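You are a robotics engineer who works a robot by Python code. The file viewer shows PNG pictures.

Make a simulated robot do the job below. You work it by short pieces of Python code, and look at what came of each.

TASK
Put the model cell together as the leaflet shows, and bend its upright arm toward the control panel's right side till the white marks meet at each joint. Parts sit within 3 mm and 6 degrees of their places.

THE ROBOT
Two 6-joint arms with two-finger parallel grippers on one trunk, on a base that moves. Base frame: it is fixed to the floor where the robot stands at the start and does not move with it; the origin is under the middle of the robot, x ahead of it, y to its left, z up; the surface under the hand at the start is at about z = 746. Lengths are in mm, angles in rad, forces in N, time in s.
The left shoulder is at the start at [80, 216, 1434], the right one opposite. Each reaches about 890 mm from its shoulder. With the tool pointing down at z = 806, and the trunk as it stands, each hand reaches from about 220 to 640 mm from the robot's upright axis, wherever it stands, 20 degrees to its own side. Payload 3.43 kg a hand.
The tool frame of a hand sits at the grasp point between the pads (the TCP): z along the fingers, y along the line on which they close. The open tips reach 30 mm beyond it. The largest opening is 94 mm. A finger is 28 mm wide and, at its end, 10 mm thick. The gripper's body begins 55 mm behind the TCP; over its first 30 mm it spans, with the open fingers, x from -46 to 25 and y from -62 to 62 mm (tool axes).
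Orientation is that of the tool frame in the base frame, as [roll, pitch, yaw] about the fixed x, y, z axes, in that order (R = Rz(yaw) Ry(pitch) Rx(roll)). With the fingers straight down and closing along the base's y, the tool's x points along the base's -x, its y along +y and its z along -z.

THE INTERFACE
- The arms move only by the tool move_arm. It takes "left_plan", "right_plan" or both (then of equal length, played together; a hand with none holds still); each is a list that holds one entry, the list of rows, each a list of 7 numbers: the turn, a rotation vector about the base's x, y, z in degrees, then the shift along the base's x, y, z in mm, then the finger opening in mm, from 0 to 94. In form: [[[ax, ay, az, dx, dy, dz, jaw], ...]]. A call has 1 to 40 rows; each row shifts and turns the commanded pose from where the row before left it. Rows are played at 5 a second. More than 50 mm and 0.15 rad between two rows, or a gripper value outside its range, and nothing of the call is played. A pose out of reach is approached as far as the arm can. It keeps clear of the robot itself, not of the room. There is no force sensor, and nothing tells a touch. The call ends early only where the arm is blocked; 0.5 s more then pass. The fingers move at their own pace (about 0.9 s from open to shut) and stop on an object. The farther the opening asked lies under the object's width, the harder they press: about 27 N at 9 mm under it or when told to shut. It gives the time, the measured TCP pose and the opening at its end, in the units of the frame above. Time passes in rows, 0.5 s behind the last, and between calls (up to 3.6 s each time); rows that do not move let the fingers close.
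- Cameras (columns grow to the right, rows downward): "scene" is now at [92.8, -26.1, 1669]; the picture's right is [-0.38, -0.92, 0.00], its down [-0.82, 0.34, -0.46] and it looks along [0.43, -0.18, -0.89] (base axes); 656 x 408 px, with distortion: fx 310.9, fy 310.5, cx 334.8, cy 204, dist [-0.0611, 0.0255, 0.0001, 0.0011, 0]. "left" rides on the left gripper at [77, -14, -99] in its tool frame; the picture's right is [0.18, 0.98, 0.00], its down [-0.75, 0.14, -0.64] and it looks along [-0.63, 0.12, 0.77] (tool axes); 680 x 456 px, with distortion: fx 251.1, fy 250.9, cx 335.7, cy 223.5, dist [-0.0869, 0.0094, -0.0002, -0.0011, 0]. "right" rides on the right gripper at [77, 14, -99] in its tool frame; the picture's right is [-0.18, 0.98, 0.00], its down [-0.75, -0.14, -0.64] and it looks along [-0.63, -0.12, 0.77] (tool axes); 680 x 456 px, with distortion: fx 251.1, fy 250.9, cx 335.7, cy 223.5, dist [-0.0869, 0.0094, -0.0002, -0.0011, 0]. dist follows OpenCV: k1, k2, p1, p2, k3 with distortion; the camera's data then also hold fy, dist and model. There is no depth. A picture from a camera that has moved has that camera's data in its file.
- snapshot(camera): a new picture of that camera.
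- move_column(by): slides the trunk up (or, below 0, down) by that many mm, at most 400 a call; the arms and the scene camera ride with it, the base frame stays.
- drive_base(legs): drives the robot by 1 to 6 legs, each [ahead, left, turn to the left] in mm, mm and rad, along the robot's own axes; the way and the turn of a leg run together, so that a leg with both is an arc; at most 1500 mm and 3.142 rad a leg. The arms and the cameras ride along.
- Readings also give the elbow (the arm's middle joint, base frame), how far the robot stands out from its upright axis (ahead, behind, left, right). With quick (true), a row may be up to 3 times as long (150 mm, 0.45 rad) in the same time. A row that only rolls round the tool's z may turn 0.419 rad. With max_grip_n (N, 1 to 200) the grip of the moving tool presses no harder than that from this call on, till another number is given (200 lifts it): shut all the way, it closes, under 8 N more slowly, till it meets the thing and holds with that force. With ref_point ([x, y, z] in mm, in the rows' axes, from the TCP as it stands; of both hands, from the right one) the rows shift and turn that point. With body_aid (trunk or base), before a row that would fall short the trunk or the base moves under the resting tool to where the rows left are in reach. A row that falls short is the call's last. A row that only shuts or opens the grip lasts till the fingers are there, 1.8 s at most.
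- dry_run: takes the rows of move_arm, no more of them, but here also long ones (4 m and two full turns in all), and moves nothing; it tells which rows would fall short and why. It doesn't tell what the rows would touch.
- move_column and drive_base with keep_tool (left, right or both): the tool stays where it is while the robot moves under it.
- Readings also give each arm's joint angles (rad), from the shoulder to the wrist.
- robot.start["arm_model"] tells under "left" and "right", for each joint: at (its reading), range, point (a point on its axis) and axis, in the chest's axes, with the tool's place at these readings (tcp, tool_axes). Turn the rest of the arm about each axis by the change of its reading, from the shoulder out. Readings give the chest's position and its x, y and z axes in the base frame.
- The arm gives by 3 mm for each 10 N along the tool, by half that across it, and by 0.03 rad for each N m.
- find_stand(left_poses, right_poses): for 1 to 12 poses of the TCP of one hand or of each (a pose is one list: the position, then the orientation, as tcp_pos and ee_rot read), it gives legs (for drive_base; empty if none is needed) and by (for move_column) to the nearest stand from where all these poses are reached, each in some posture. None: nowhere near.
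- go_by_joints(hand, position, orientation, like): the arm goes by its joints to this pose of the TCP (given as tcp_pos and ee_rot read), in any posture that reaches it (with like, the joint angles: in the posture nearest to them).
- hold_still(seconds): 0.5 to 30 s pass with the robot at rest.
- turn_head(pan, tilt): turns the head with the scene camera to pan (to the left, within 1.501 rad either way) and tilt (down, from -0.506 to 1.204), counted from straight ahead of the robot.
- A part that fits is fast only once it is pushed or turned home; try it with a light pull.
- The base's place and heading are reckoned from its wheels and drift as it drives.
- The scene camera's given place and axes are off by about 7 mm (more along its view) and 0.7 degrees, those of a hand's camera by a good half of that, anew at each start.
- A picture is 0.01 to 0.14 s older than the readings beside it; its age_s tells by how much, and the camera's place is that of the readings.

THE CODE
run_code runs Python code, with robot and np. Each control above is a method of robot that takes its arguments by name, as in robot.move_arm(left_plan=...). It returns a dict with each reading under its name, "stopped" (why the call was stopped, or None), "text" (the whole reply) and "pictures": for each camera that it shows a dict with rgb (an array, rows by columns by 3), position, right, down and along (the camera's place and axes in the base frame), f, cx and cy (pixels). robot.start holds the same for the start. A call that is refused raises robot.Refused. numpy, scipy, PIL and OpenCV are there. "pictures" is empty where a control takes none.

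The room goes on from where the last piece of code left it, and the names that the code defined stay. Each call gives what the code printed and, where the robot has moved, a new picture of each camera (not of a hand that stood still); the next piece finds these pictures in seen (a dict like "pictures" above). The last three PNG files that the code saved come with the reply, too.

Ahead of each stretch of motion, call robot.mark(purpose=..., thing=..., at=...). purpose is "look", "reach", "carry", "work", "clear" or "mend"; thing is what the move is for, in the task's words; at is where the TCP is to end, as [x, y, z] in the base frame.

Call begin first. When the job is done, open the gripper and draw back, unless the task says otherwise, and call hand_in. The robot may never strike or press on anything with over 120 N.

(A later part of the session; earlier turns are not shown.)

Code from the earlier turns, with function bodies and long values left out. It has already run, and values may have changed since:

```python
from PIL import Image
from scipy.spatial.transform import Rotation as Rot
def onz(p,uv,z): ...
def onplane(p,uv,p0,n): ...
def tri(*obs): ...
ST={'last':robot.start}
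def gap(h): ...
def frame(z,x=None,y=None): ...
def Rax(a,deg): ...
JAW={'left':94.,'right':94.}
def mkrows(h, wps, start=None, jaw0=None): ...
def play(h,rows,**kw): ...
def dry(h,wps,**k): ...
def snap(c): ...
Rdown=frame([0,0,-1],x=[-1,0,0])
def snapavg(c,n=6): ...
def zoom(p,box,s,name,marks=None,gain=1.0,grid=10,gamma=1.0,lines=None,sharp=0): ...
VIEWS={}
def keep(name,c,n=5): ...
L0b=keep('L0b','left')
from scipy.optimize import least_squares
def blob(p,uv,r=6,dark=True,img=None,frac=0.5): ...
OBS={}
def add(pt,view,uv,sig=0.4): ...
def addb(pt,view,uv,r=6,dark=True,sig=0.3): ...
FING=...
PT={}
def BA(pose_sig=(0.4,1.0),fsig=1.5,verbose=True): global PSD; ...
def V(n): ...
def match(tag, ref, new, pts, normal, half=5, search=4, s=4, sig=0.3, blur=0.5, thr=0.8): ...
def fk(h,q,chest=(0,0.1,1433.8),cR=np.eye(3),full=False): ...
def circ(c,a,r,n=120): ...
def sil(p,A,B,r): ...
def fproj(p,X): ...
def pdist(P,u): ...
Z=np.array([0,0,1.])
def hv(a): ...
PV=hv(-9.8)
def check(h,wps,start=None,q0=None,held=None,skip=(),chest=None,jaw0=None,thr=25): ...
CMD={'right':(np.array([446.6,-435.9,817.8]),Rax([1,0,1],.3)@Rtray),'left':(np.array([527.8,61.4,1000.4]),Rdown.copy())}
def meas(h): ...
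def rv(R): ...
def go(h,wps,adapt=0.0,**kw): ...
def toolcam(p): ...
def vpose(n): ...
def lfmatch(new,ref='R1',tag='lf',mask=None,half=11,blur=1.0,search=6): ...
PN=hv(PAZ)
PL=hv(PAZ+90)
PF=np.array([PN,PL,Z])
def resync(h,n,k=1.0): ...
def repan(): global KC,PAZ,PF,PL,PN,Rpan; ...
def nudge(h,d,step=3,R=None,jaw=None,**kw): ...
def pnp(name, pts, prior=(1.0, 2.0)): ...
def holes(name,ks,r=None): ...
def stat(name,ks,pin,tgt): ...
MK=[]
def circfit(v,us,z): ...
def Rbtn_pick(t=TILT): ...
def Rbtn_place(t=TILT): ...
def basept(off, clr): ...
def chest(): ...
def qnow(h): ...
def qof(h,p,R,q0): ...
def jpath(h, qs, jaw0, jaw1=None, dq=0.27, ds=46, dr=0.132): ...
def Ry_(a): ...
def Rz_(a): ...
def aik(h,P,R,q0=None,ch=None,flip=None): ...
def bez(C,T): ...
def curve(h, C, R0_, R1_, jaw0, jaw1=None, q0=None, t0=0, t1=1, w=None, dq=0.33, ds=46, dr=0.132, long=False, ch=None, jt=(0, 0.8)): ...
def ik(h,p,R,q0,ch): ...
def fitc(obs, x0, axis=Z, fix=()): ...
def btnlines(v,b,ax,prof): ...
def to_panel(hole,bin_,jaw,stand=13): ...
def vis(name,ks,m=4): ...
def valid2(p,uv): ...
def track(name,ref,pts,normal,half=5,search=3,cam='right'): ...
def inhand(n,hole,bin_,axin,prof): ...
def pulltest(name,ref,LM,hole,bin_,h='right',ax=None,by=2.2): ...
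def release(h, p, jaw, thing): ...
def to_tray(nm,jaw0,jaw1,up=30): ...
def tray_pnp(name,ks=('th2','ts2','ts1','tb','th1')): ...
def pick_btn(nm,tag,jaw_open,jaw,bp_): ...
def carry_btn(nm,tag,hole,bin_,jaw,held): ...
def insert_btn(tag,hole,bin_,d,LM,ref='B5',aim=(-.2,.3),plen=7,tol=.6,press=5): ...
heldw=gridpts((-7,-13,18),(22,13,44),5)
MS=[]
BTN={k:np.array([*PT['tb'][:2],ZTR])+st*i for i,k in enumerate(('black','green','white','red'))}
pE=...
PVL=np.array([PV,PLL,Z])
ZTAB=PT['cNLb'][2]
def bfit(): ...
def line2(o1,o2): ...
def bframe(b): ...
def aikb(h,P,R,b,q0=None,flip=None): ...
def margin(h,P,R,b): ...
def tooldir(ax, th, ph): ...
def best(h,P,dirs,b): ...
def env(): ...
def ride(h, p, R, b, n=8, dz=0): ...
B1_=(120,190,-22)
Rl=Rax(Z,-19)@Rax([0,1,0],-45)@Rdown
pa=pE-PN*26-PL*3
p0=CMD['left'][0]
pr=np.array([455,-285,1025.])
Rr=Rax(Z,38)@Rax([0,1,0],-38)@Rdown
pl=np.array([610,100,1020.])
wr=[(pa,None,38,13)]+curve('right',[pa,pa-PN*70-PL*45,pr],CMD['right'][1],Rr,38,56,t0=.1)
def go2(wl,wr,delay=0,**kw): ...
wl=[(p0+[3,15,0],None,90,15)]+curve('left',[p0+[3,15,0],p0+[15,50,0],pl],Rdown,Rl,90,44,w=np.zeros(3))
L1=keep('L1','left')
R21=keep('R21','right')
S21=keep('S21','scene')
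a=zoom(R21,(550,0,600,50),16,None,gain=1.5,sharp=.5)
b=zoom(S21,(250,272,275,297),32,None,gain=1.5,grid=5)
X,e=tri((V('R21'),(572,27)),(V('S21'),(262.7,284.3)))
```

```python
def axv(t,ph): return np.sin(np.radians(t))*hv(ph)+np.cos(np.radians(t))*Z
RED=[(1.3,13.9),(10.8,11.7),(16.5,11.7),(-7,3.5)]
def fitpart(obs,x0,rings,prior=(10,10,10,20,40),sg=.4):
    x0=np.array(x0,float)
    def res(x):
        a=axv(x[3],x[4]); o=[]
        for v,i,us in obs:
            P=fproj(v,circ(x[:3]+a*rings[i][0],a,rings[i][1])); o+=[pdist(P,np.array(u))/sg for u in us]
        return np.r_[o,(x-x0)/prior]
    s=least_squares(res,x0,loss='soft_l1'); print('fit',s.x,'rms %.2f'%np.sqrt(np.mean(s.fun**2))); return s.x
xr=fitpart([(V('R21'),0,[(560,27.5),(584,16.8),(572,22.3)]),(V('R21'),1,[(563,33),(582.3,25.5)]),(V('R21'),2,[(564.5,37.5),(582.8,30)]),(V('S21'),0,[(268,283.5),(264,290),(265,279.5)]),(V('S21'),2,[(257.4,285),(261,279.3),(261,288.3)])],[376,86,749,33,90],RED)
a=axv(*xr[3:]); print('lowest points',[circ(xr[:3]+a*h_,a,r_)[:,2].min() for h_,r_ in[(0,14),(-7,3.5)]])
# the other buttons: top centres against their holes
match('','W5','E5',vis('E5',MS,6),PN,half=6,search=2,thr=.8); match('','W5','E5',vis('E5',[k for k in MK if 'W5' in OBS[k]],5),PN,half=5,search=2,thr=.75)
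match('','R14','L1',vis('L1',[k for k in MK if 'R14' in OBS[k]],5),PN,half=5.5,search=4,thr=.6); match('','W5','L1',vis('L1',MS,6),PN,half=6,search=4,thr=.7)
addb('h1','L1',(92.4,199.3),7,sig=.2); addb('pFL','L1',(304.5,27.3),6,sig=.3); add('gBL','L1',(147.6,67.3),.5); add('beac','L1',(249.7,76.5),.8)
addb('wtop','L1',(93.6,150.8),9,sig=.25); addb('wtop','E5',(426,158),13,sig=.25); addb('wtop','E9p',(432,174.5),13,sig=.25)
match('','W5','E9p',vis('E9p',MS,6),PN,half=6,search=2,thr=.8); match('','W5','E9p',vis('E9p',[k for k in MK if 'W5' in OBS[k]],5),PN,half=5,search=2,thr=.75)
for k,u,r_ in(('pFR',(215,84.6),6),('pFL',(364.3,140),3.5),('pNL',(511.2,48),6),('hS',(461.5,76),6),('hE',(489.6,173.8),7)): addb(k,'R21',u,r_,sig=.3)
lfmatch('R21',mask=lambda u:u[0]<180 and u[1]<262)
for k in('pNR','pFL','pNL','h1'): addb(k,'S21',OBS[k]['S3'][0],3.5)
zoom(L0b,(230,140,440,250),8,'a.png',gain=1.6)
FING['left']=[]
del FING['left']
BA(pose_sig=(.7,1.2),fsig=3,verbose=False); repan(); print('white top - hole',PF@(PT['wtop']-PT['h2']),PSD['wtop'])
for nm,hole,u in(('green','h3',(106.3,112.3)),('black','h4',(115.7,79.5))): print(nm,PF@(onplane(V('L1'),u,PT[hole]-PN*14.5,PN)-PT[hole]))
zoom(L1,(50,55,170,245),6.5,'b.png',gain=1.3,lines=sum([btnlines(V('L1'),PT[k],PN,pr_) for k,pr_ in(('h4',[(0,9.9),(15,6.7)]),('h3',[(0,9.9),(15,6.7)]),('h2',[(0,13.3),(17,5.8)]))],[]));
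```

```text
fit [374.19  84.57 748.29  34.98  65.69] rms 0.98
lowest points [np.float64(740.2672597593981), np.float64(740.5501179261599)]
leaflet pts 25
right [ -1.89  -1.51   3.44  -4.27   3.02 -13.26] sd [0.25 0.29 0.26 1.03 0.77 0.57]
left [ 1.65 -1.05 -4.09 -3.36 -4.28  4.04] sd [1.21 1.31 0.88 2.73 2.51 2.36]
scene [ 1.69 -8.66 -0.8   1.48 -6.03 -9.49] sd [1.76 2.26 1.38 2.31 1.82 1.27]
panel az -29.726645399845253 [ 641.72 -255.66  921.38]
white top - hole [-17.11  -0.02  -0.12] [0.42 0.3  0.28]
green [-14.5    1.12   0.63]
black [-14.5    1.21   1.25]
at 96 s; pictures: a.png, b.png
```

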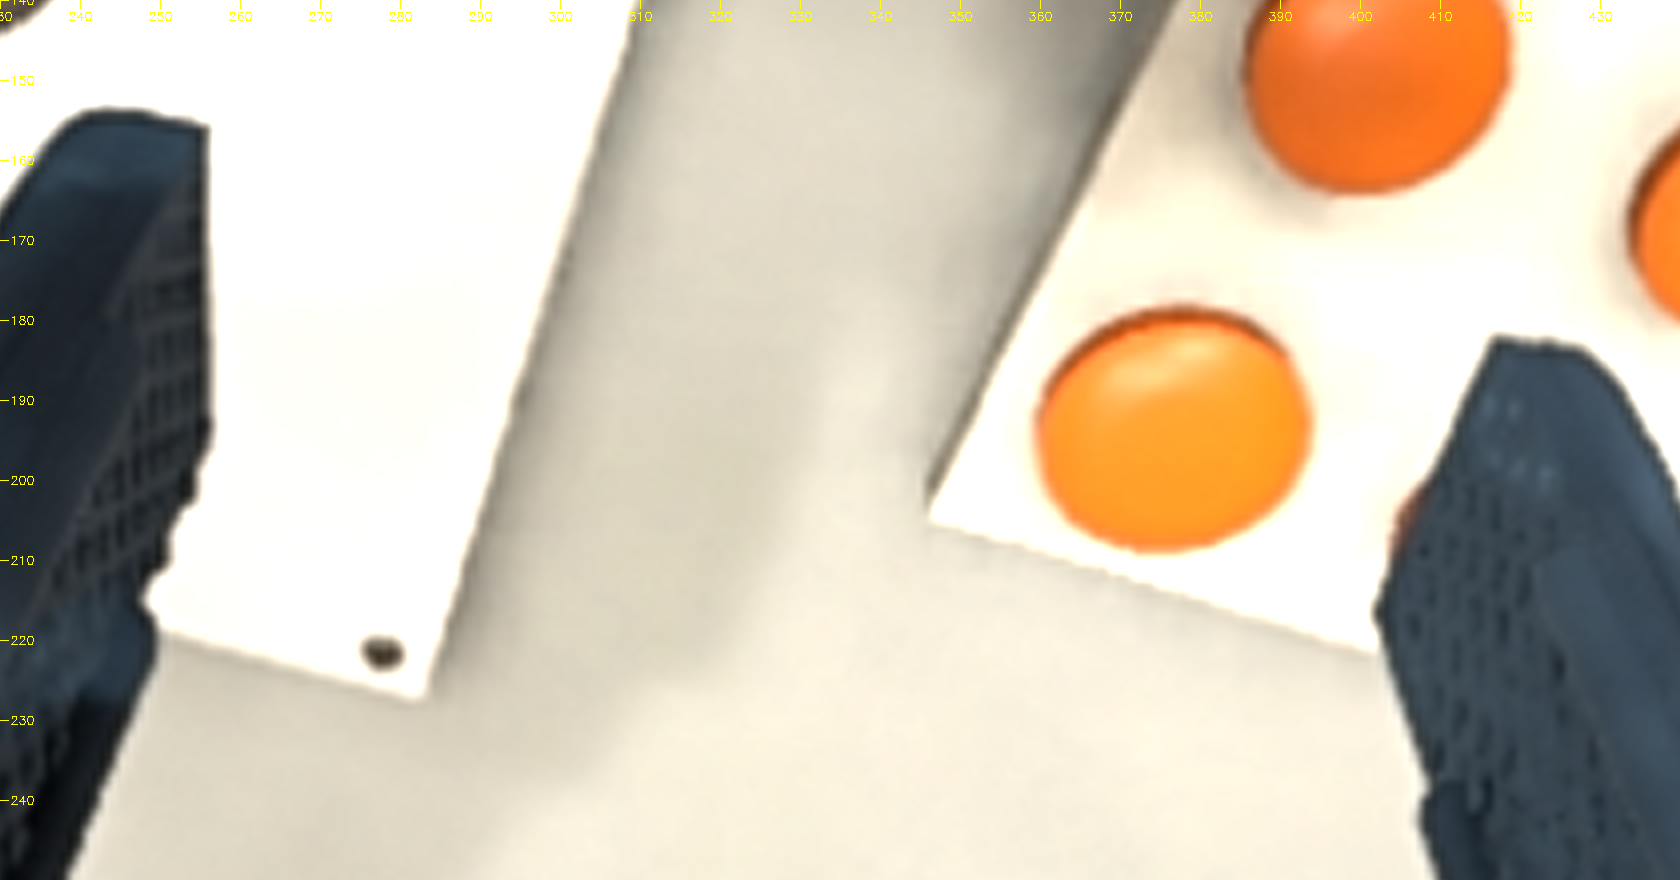

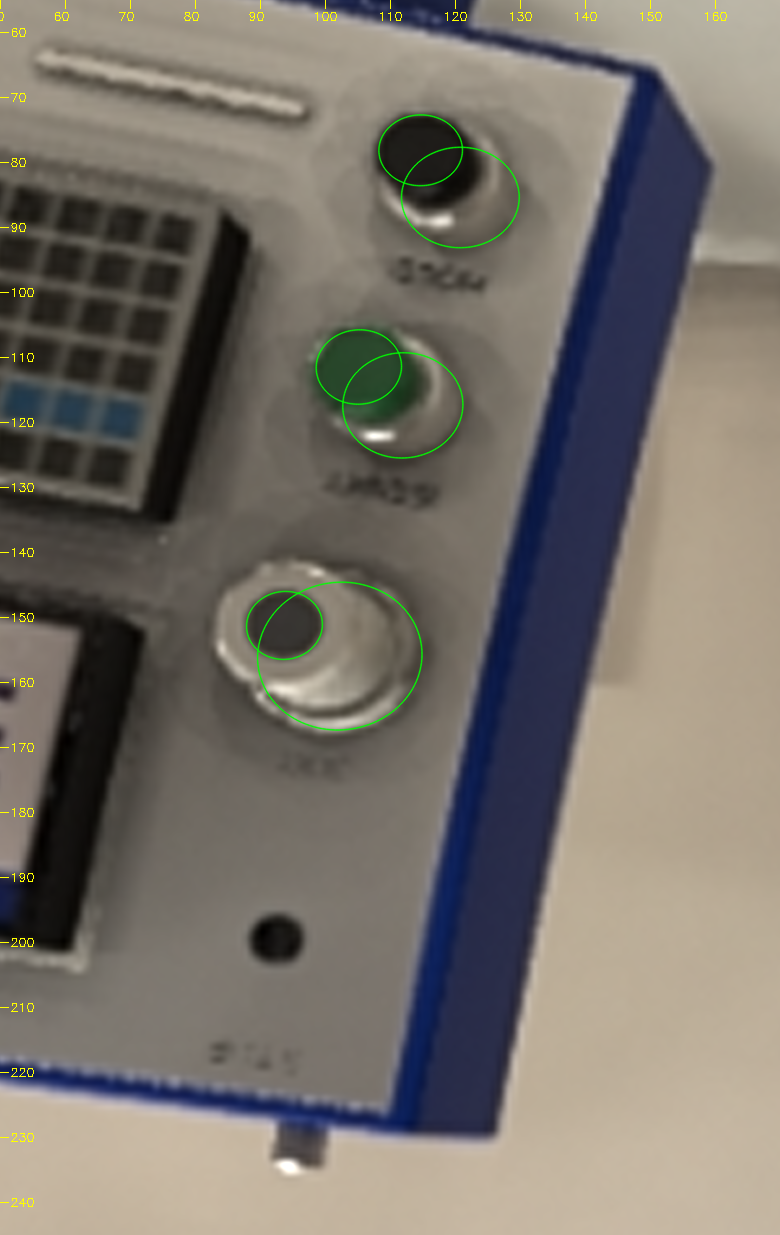

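```python
def redgrasp(x,clr=5.5):
    ph=x[4]; R=frame(-axv(x[3]-18,ph),x=-hv(ph)); return x[:3]-R@basept(7,clr),R
g,Rg=redgrasp(xr); pre=g-Rg[:,2]*38
p0,R0_=CMD['right']
wp=curve('right',[p0,np.array([330,-220,940.]),np.array([300,70,900.]),pre],R0_,Rg,56,50,jt=(0,.05))
check('right',wp+[(g,Rg,50)],thr=45); dry('right',wp+[(g,Rg,50)],start=CMD['right']); print(np.array([w[0] for w in wp]).round()[::2])
p_,R_=g,Rg; print([x.round() for x in fk('right',aik('right',g,Rg)[0],chest(),full=True)[2][3:6]],[x.round() for x in fk('left',qnow('left'),chest(),full=True)[2][3:6]])
```

```text
curve 12 rows, bow [ 0.04  0.21 -0.06] pen 0.00
13 rows; max dq/row 0.34; limit margin 0.17; q end [-0.85  0.57  0.    0.55 -0.09 -1.41 -0.27] 
  near: [((-3.4, 12), ('finger', 'table'))]
every row is in reach
[[ 425. -263. 1004.]
 [ 379. -201.  968.]
 [ 351. -125.  938.]
 [ 338.  -46.  909.]
 [ 342.   34.  877.]
 [ 369.   99.  835.]]
[array([ 229.,  -47., 1149.]), array([ 279.,   10., 1071.]), array([407., 157., 977.])] [array([ 169.,  198., 1081.]), array([ 276.,  180., 1084.]), array([ 473.,  145., 1165.])]
at 96 s; pictures: scene
```

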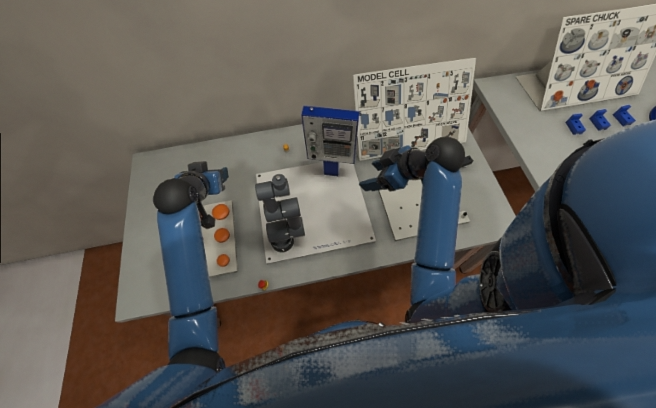

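```python
robot.mark(purpose='mend',thing='red stop button',at=g.tolist())
go('right',wp,adapt=.5)
F1=keep('F1','right',6)
def partlines(v,x,rings): a=axv(x[3],x[4]); return [fproj(v,circ(x[:3]+a*h_,a,r_)) for h_,r_ in rings]
a=zoom(F1,(295,95,385,185),9,None,gain=1.5,sharp=.5); b=zoom(F1,(295,95,385,185),9,None,gain=1.5,lines=partlines(V('F1'),xr,RED)); Image.fromarray(np.hstack([a,b])).save('a.png')
```

```text
right at [386.18 110.75 817.82] err [-0.63 -1.76  0.06] rot err [-0.15  0.08 -0.03] gap 49.7 q [-0.857, 0.515, 0.0, 0.777, -0.084, -1.58, -0.276] t 98.5 chest z 1433.8
at 100 s; pictures: scene, right, a.png
```

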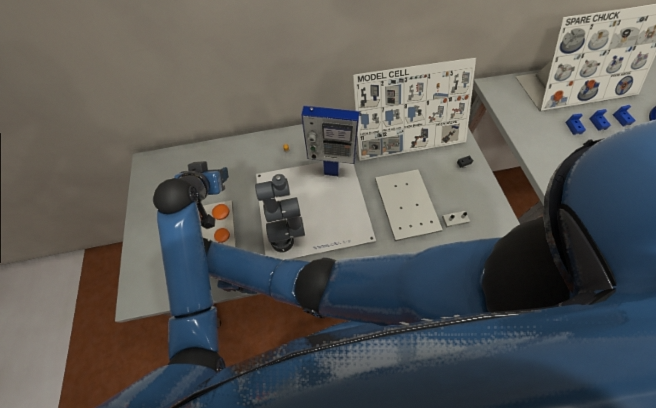

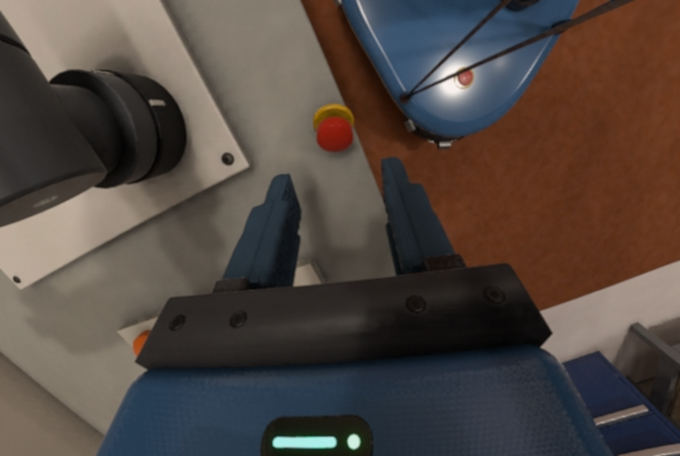

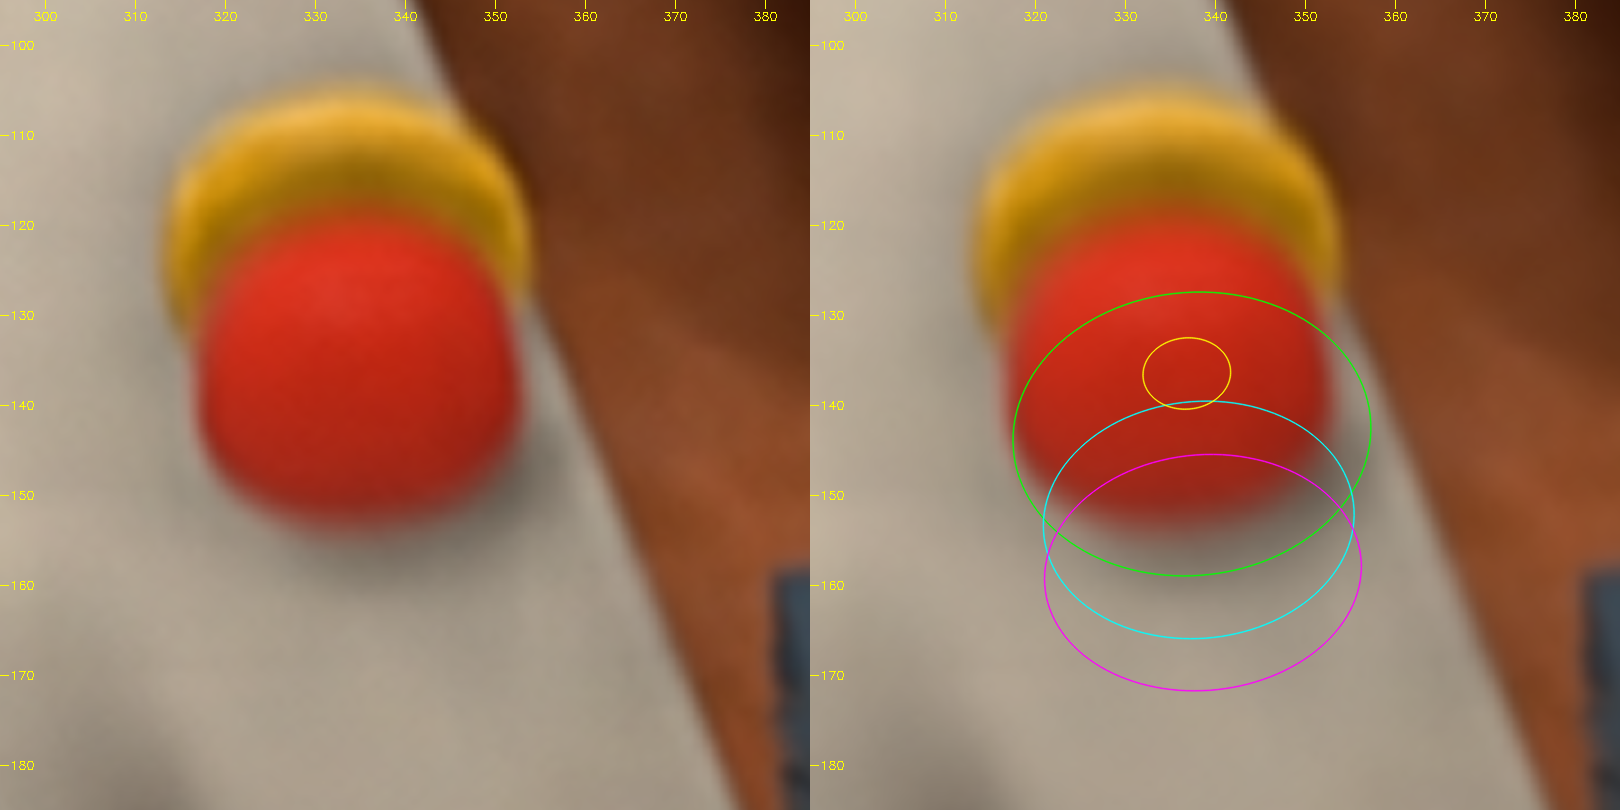

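```python
def redc(p):
    f_=p['rgb'].astype(float)[60:220,270:400]; m=(f_[...,0]>120)&(f_[...,1]<60)&(f_[...,0]>2.6*f_[...,1]); ys,xs=np.where(m); y=(f_[...,0]>130)&(f_[...,1]>90)&(f_[...,2]<45); y2,x2=np.where(y)
    return np.array([xs.mean()+270,ys.mean()+60,m.sum(),x2.mean()+270,y2.mean()+60])
print('seen',redc(seen['right']))
ps=[]
for i in range(4):
    p=snap('right'); ps.append(p); print(redc(p),p['age_s'])
Image.fromarray(np.hstack([zoom(p,(295,85,385,185),8,None,gain=1.5) for p in(seen['right'],ps[-1])])).save('a.png')
```

```text
seen [332.52 127.44 504.   331.27 109.05]
[332.76 127.89 542.   331.36 109.37] 0.102
[332.22 127.22 476.   331.07 108.99] 0.102
[332.85 128.02 549.   331.87 109.35] 0.102
[332.89 128.37 575.   331.91 109.55] 0.102
at 100 s; pictures: a.png
```

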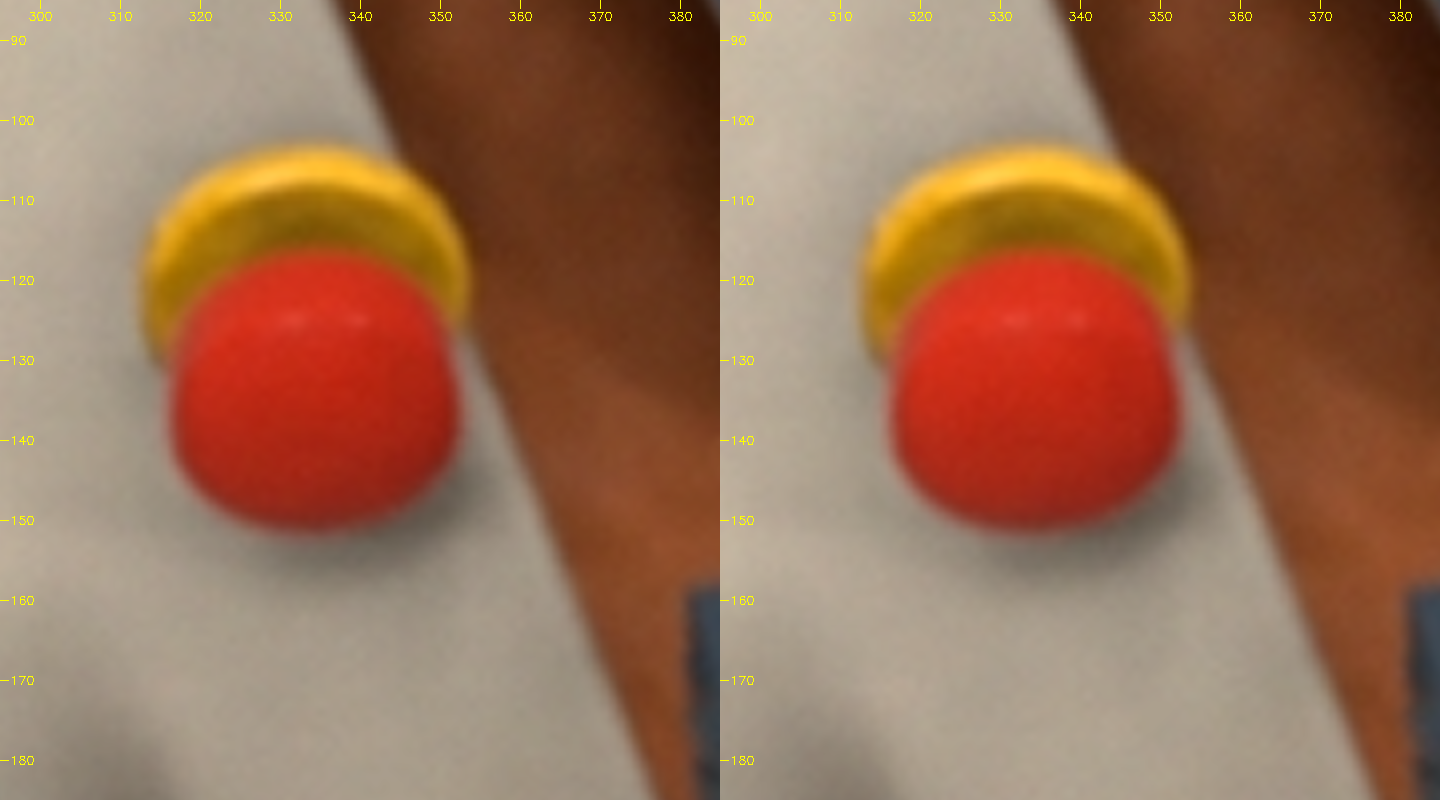

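```python
F2=keep('F2','right',6)
pnp('F2',{'pNL':blob(F2,(228,158.3),11),'pFL':blob(F2,(17,279.3),6)})
RED2=[(0,13.9),(18,11.7),(10.6,11.7)]
# the same reading of the edges on the button in the tray, as a check of the model
fitpart([(V('E1'),0,[(332,111.3),(310.3,129),(352.6,127),(316,117.5)]),(V('E1'),1,[(313.5,147),(351.3,145),(332,162),(319,157.5),(345,157)]),(V('E1'),2,[(332,123.7)])],[*BTN['red'],3,-100],RED2,prior=(5,5,.05,20,40)); print(BTN['red'])
xr2=fitpart([(V('F2'),0,[(334,103),(312.3,121),(353.7,120),(318,109.5),(348,108)]),(V('F2'),1,[(316,137),(352.7,135.5),(334,151.7),(321,147.3),(346.5,146.5)]),(V('F2'),2,[(334,115.7)])],[370,70,748.5,35,66],RED2,prior=(10,10,.7,3,40))
print('v,l now',PVL@xr2[:3],'before',PVL@xr[:3],'edge',[PVL@onz(V('F2'),u,ZTAB) for u in((337,85),(376,183))])
zoom(F2,(295,85,385,185),8,'a.png',gain=1.5,lines=partlines(V('F2'),xr2,RED2));
```

```text
pnp rms px 0.08 eps [-0.08  0.15  0.64  0.18  0.57  0.91]
fit [ 386.74 -369.24  753.57    4.32 -101.71] rms 0.75
[ 386.76 -370.2   753.57]
fit [368.63  71.22 747.87  35.58  65.65] rms 1.07
v,l now [351.13 132.92 747.87] before [354.34 147.03 748.29] edge [array([339.49, 112.57, 741.58]), array([339.94, 186.62, 741.58])]
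at 100 s; pictures: a.png
```

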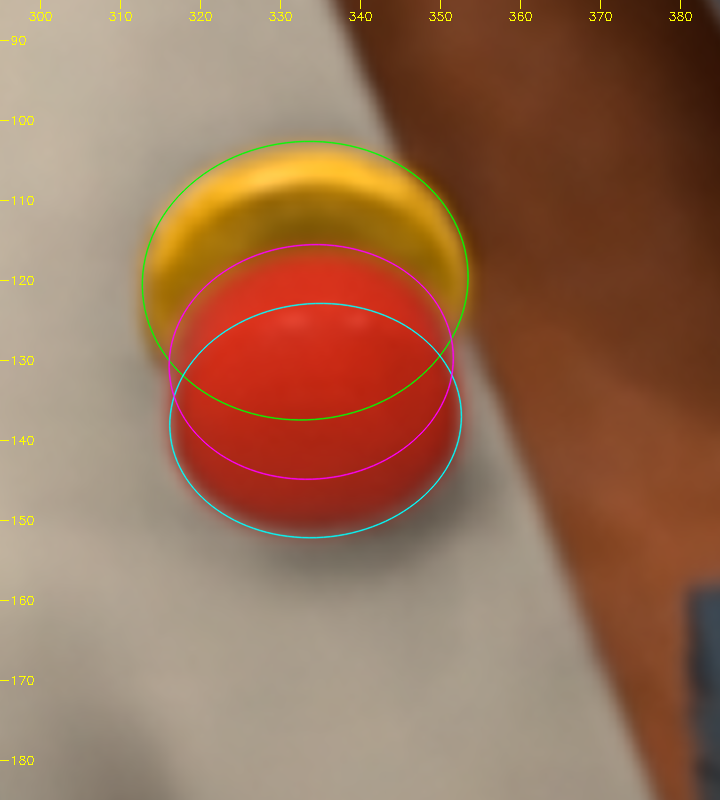

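```python
resync('right','F2',.8)
Rg=frame(-axv(35-18,65.7),x=-hv(65.7)); g=xr2[:3]-Rg@basept(11,3.8); print(basept(11,3.8))
wp=[(g-Rg[:,2]*10,Rg,44,35),(g,Rg,40,10)]
rows=mkrows('right',wp,start=CMD['right'])+[[0,0,0,0,0,0,10.]]
r=play('right',rows); CMD['right']=(g,Rg); print('gap',gap('right'),r['time_s'],r['stopped'])
F3=keep('F3','right',3)
if 19<gap('right')<25:
    go('right',[(g+Z*30+PV*6,None,10,15)]); F4=keep('F4','right',6)
    Image.fromarray(np.hstack([zoom(VIEWS[n],(300,135,370,215),8,None,gain=1.6,sharp=.5) for n in('F3','F4','E3')])).save('a.png')
```

```text
true-cmd [ 2.18  0.   -0.72] [-0.13  0.1  -0.13]
[ 4.71  0.   37.01]
gap 22.6 101.5 None
right at [379.67  84.99 812.33] err [-1.18  0.82  0.44] rot err [0.32 0.01 0.39] gap 22.6 q [-0.833, 0.41, 0.0, 0.934, -0.089, -1.621, -0.312] t 102.5 chest z 1433.7
at 102 s; pictures: scene, right, a.png
```

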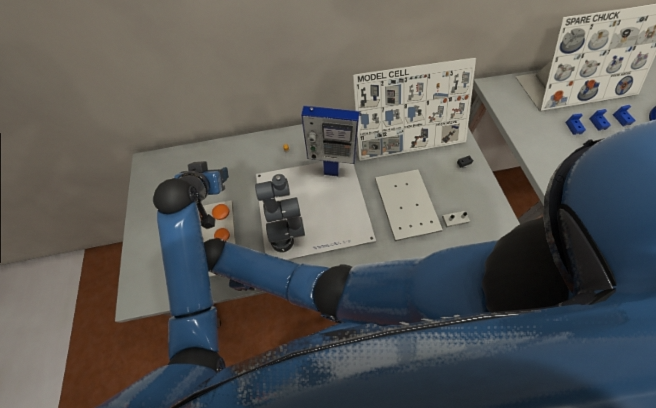

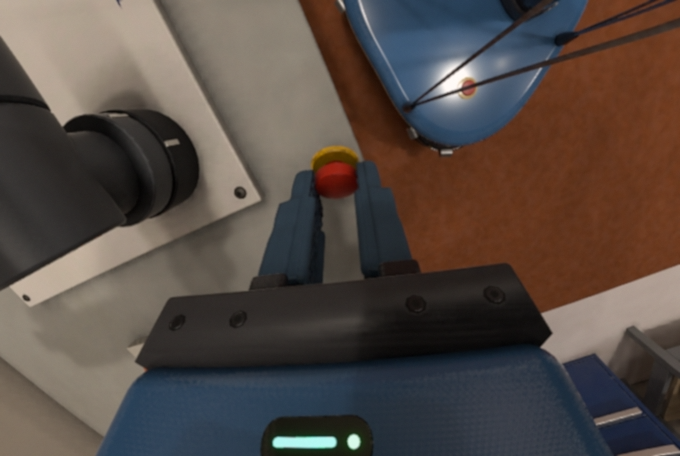

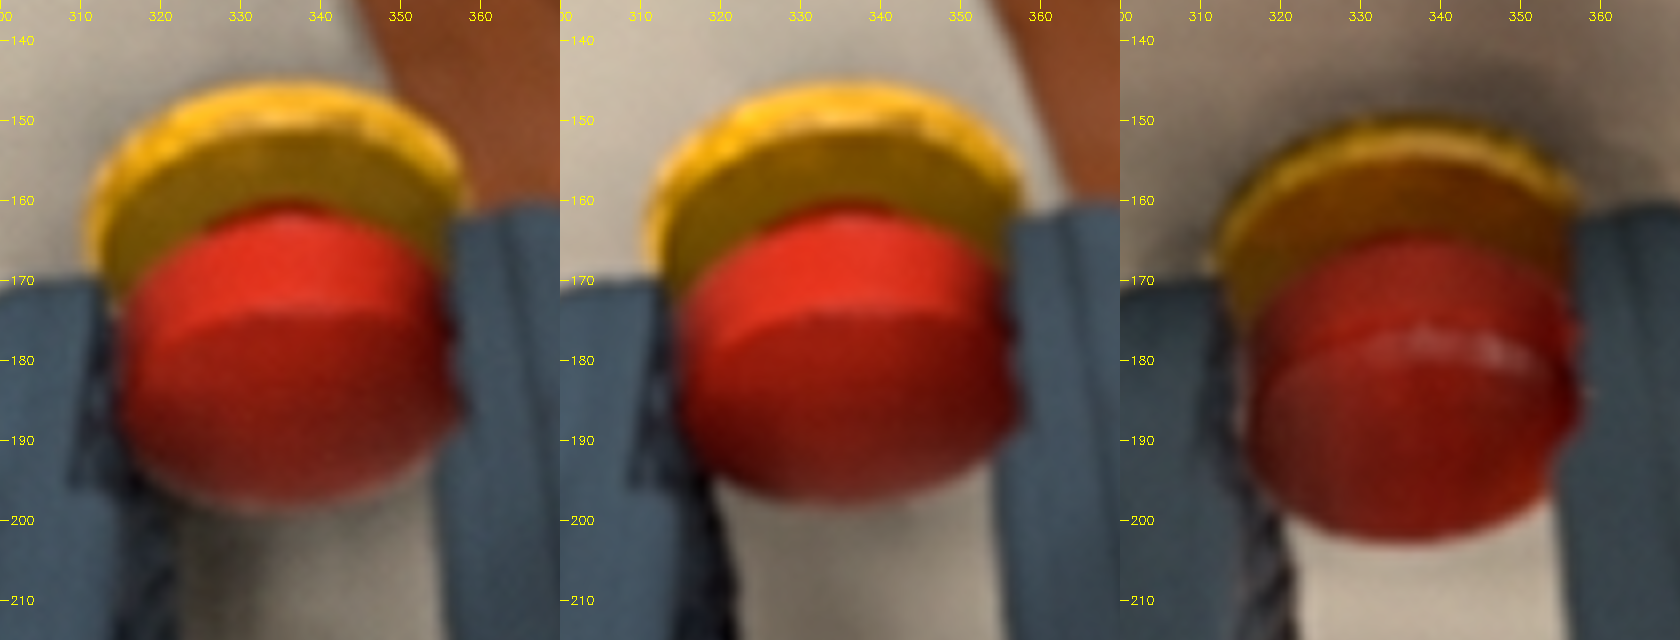

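```python
def fit_inhand(obs,x0,rings,prior=(3,.4,3,6),sg=.4):
    # part in a tool frame: base point and lean about the closing axis; obs: (camera in that tool frame, ring, [uv])
    x0=np.array(x0,float)
    def res(x):
        a=np.array([np.sin(np.radians(x[3])),0,np.cos(np.radians(x[3]))]); o=[]
        for v,i,us in obs:
            if isinstance(i,tuple): cs=[fproj(v,c) for c in sil(v,x[:3]-a*i[0],x[:3]-a*i[1],i[2])]
            else: cs=[fproj(v,circ(x[:3]-a*rings[i][0],a,rings[i][1]))]
            o+=[min(pdist(P,np.array(u)) for P in cs)/sg for u in us]
        return np.r_[o,(x-x0)/prior]
    s=least_squares(res,x0,loss='soft_l1'); sd=np.sqrt(np.diag(np.linalg.inv(s.jac.T@s.jac))); print('in hand',s.x,'sd',sd,'rms %.2f'%np.sqrt(np.mean(s.fun**2))); return s.x
RED3=[(0,13.9),(2.7,13.9),(10.6,11.7),(18,11.7)]
tc=toolcam(F4)
fit_inhand([(tc,0,[(335,148),(310.2,167),(358.2,162.5)]),(tc,1,[(335,153.5)]),(tc,3,[(336,174.7),(335.5,202.2)])],[8.6,.9,37.6,18],RED3)
xi=fit_inhand([(tc,0,[(335,145),(310.7,164),(358,159.5)]),(tc,1,[(335,150.8)]),(tc,3,[(336,173.7),(335.5,198.2)])],[9,.9,39,22],RED3)
bin_=xi[:3]; axin=np.array([np.sin(np.radians(xi[3])),0,np.cos(np.radians(xi[3]))]); Rq=Rbtn_place(xi[3])
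s=PT['h1']-Rq@bin_; e=s-PN*14; p0,R0_=CMD['right']
wp=curve('right',[p0,np.array([290,40,900.]),np.array([320,-260,960.]),np.array([480,-300,1020.]),s-PN*100-PL*50,e-PN*10],R0_,Rq,10,t0=.05,t1=.9)+[(e,Rq,10,10)]
check('right',wp,held=heldw,jaw0=23,thr=40); dry('right',wp,start=CMD['right']);
```

```text
in hand [ 7.85  0.53 39.21 17.92] sd [0.81 0.25 1.41 1.3 ] rms 1.95
in hand [ 9.62  0.74 41.03 23.24] sd [0.69 0.2  1.15 1.09] rms 1.67
curve 15 rows, bow [-0.05 -0.26 -0.07] pen 0.00
16 rows; max dq/row 0.36; limit margin 0.20; q end [-0.19 -0.01  0.    1.53 -1.73 -0.31  0.17] 
  near: [((-10.3, 15), ('held', 'btn')), ((0.5, 15), ('finger', 'btn')), ((6.5, 15), ('held', 'panel')), ((17.5, 15), ('held', 'keys')), ((22.5, 15), ('finger', 'panel')), ((25.6, 15), ('finger', 'keys')), ((26.2, 15), ('held', 'peg')), ((28.4, 0), ('held', 'table')), ((35.2, 14), ('wrist', 'eA'))]
every row is in reach
at 102 s; pictures: scene
```

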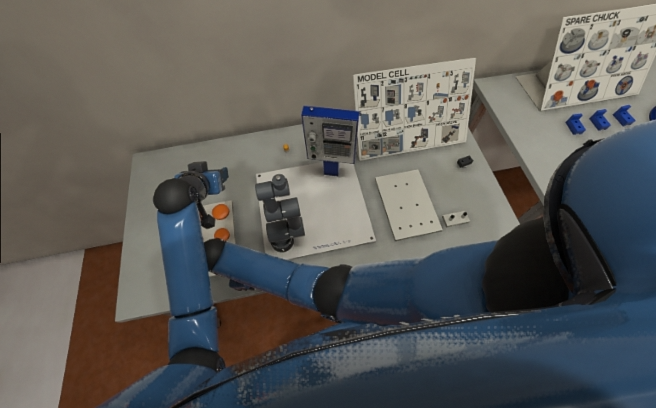

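```python
bin_=np.array([10.4,.9,39.4]); s=PT['h1']-Rq@bin_; e=s-PN*14
wp=curve('right',[p0,np.array([290,40,900.]),np.array([320,-260,960.]),np.array([480,-300,1020.]),s-PN*100-PL*50,e-PN*10],R0_,Rq,10,t0=.05,t1=.9)+[(e,Rq,10,10)]
robot.mark(purpose='mend',thing='red stop button',at=s.tolist())
go('right',wp)
LME=[k for k in MK if 'W5' in OBS[k]]+MS
p,R=track('F5','W5',LME,PN); d=PF@(p+R@bin_-PT['h1']); print('base - hole',d,'cmd-true',PF@(CMD['right'][0]-p),'axis',PF@(R@axin))
LML=[k for k in MK+MS if 'L1' in OBS[k]]
track('L2','L1',LML,PN,cam='left'); VIEWS['L2'].update({k:v for k,v in snapavg('left',8).items() if k in('rgb','rgbf')})
b=p+R@bin_; ax=R@axin
a1=zoom(VIEWS['L2'],(55,170,115,230),14,None,gain=1.4,sharp=.5); a2=zoom(VIEWS['L2'],(55,170,115,230),14,None,gain=1.4,lines=btnlines(V('L2'),b,ax,[(0,13.9),(18,11.7),(-7,3.6)])+[fproj(V('L2'),circ(PT['h1'],PN,4.35))]); Image.fromarray(np.hstack([a1,a2])).save('a.png')
Image.fromarray(np.hstack([zoom(VIEWS['F5'],(300,130,370,210),11,None,gain=1.8,sharp=.5),zoom(VIEWS['E5'],(300,130,370,210),11,None,gain=1.8,sharp=.5)])).save('b.png')
```

```text
curve 15 rows, bow [-0.05 -0.25 -0.07] pen 0.00
right at [ 625.16 -168.28 1017.79] err [-2.56  2.23 -0.55] rot err [-0.12 -0.14  0.35] gap 22.6 q [-0.199, -0.009, 0.0, 1.527, -1.744, -0.312, 0.18] t 106.3 chest z 1433.7
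12 landmarks; pnp rms px 0.11 eps [-1.11  0.14 -0.7   0.14  0.8  -1.13]
base - hole [-18.11  -0.03   0.8 ] cmd-true [ 4.08  0.29 -0.66] axis [1.   0.01 0.  ]
no ms0 0.5239205
no ms1 0.35144535
no ms2 0.57828915
no ms3 0.54241663
no ms6 0.6330971
13 landmarks; pnp rms px 0.11 eps [-0.1   0.15 -0.37 -0.39 -0.24  0.31]
at 106 s; pictures: scene, right, a.png, b.png
```

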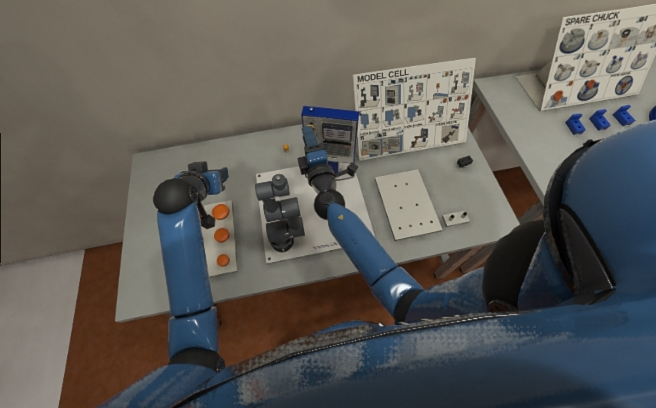

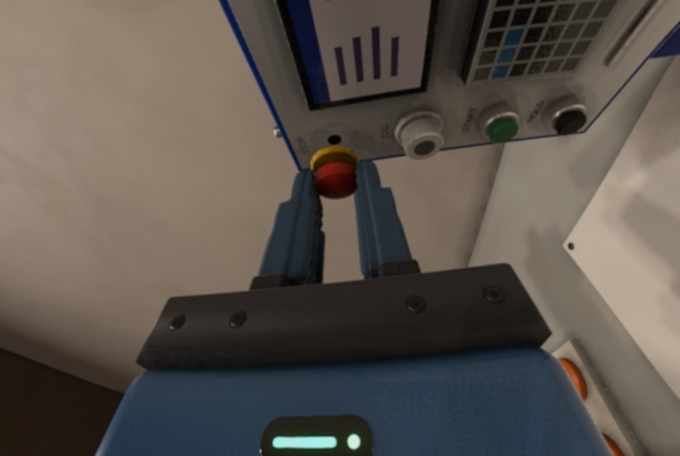

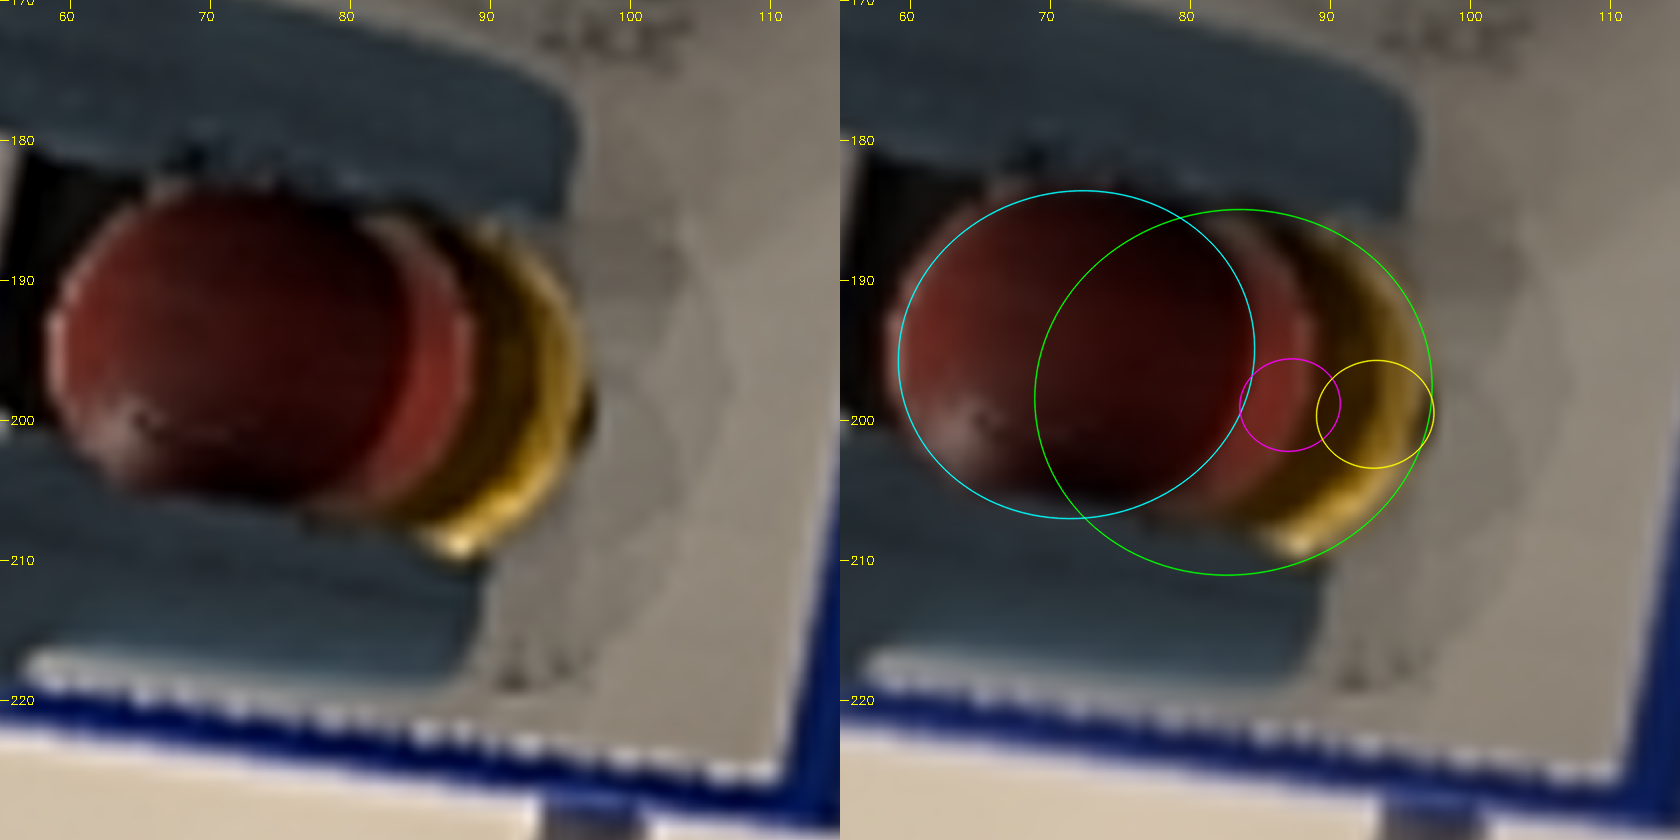

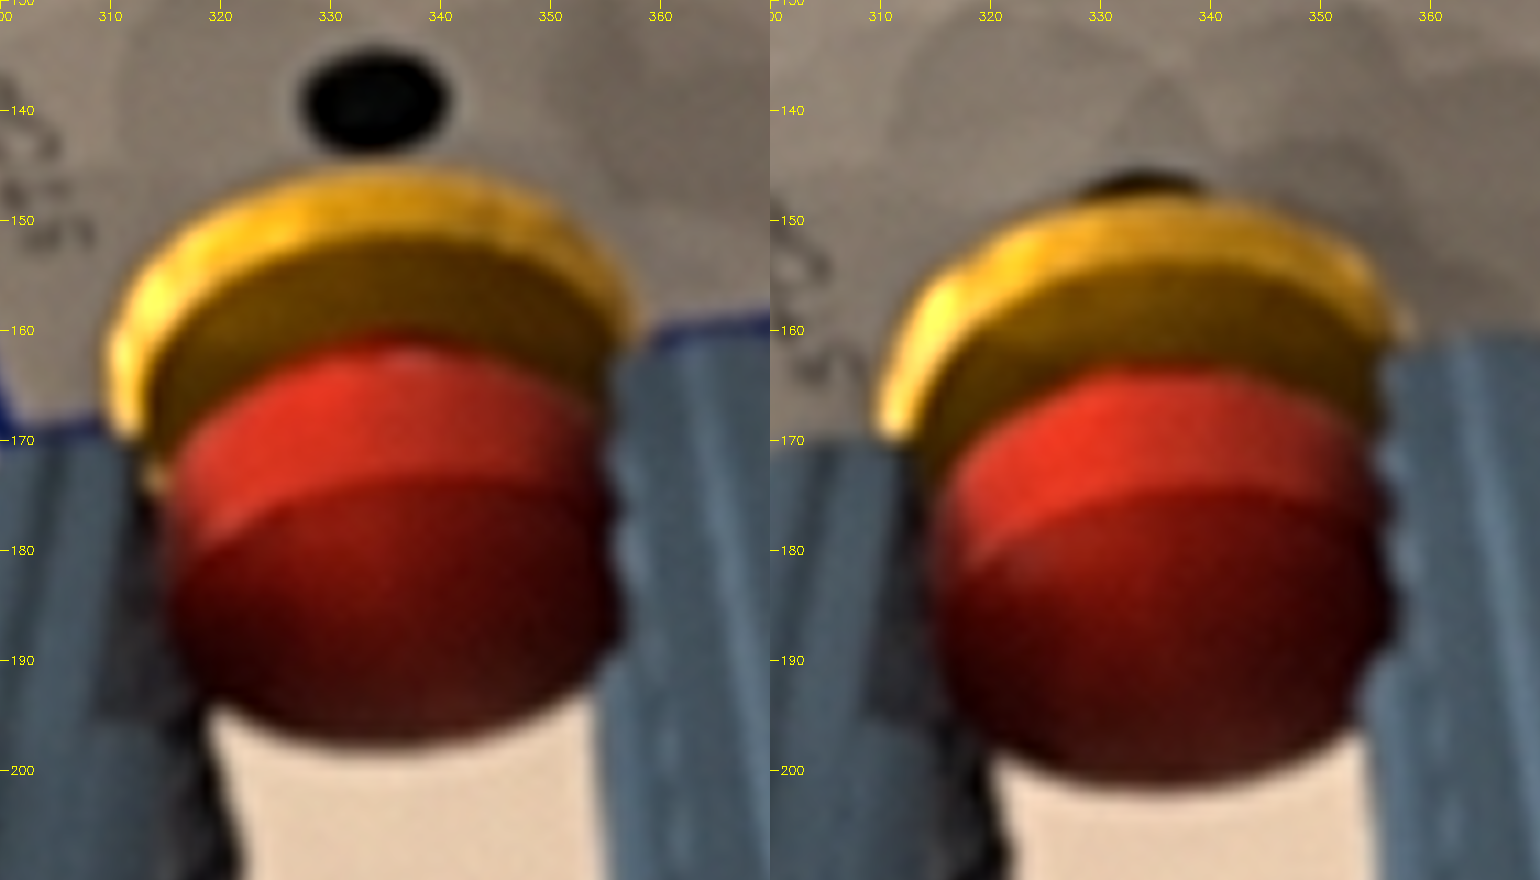

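```python
bin_=np.array([10.68,.95,38.8]); resync('right','F5',.85); p,R=vpose('F5'); d=PF@(p+R@bin_-PT['h1']); print(d)
Rbq=Rq; THING='red stop button'
d=insert_btn('F','h1',bin_,d,LME,ref='W5',aim=(0,0),tol=.55,press=6)
L3=keep('L3','left',6)
def lview(p): return zoom(p,(60,170,120,230),10,None,gain=1.4,lines=btnlines(V('L2'),PT['h1'],PN,[(0,13.9),(18,11.7)]))
Image.fromarray(np.hstack([lview(L3),inhand('F9' if 'F9' in VIEWS else 'F6','h1',bin_,axin,[(0,13.9),(18,11.7)])[:600]])).save('a.png')
```

```text
true-cmd [-4.08 -0.29  0.66] [-0.21 -0.13  0.37]
[-18.55  -0.53   0.75]
right at [ 633.08 -173.36 1017.78] err [ 0.14 -0.13 -0.66] rot err [ 0.1  -0.03 -0.03] gap 22.6 q [-0.183, 0.01, 0.0, 1.503, -1.768, -0.297, 0.206] t 107.4 chest z 1433.7
12 landmarks; pnp rms px 0.18 eps [ 0.26  0.72 -0.21  0.05  1.43 -1.14]
base - hole [-9.23 -0.52  0.  ]
right at [ 639.25 -175.53 1017.64] err [ 0.89  0.79 -0.8 ] rot err [ 0.07  0.01 -0.15] gap 22.6 q [-0.173, 0.024, 0.0, 1.489, -1.768, -0.288, 0.206] t 108.6 chest z 1433.7
12 landmarks; pnp rms px 0.21 eps [ 0.02  0.24 -1.56  0.18  0.93 -0.25]
base - hole [-2.55  0.03  0.19]
right at [ 640.38 -176.75 1017.9 ] err [-5.41  3.82 -0.54] rot err [ 0.08  0.13 -0.01] gap 22.6 q [-0.164, 0.035, 0.0, 1.475, -1.777, -0.278, 0.215] t 109.5 chest z 1432.8
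12 landmarks; pnp rms px 0.16 eps [ 0.39 -0.66 -0.31  0.25  0.88 -0.48]
base - hole [-0.53  0.02  0.1 ] cmd-true [ 6.74 -0.08 -0.02]
at 109 s; pictures: scene, right, a.png
```

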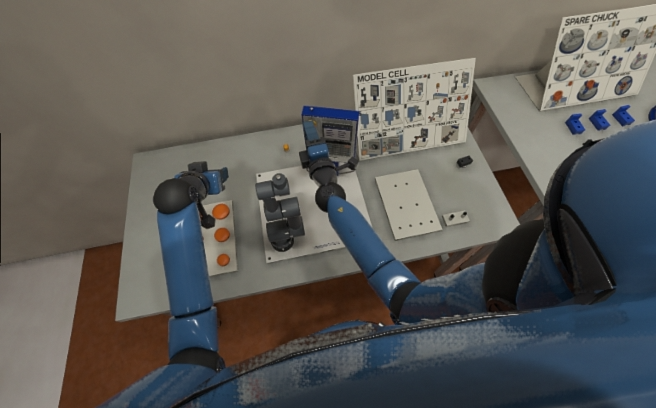

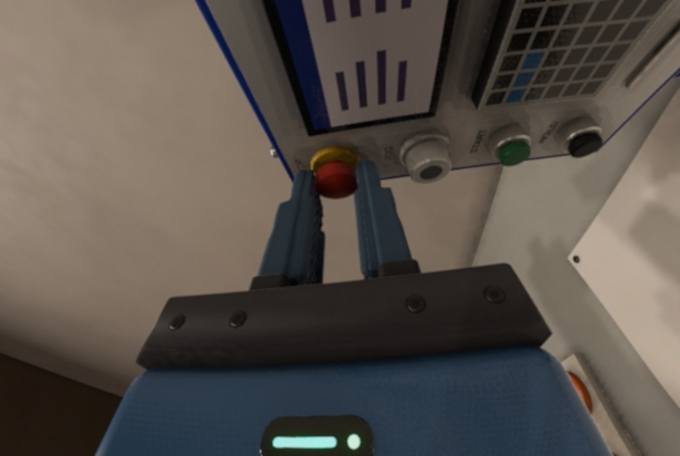

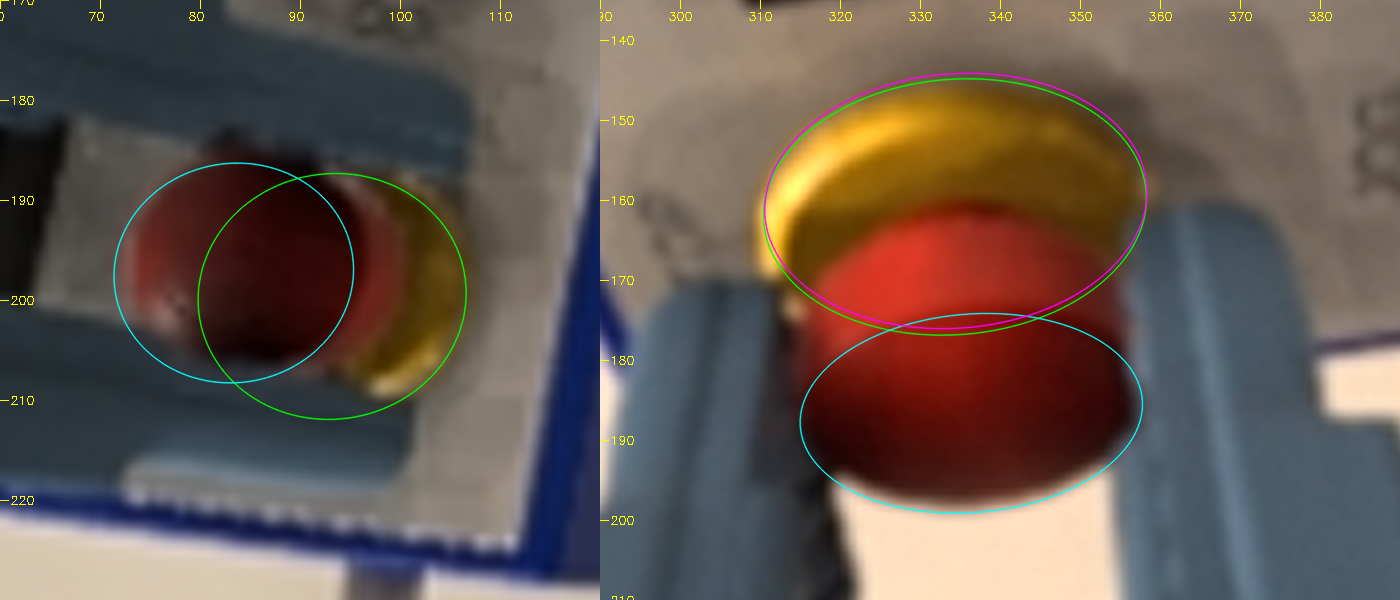

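```python
import inspect
print(THING)
robot.mark(purpose='work',thing='red stop button',at=CMD['right'][0].tolist())
ok,p=pulltest('F9','W5',LME,'h1',bin_,by=1.3)
print('held',ok)
c=(CMD['right'][0]-p)@PN
nudge('right',PN*(-c+4.5),step=6)
p,R=track('F10','W5',LME,PN); d=PF@(p+R@bin_-PT['h1']); print('base - hole',d,'cmd-true',PF@(CMD['right'][0]-p))
```

```text
red stop button
right at [ 641.23 -175.66 1017.71] err [ 2.43  0.92 -0.74] rot err [ 0.18  0.12 -0.04] gap 22.6 q [-0.171, 0.026, 0.0, 1.489, -1.759, -0.284, 0.197] t 110.1 chest z 1434.5
12 landmarks; pnp rms px 0.18 eps [-0.87 -0.81 -1.59  0.35  1.07 -0.7 ]
pull: depth -0.53 -> -0.56, arm drawn back by 1.3
held True
right at [ 640.72 -176.6  1018.3 ] err [-3.09  2.84 -0.14] rot err [ 0.23  0.25 -0.02] gap 22.6 q [-0.166, 0.033, 0.0, 1.48, -1.761, -0.278, 0.202] t 110.6 chest z 1433.9
12 landmarks; pnp rms px 0.16 eps [ 0.47 -0.43  0.06  0.01  0.4  -0.36]
base - hole [-0.37  0.21  0.12] cmd-true [ 4.31 -0.29 -0.15]
at 111 s; pictures: scene
```

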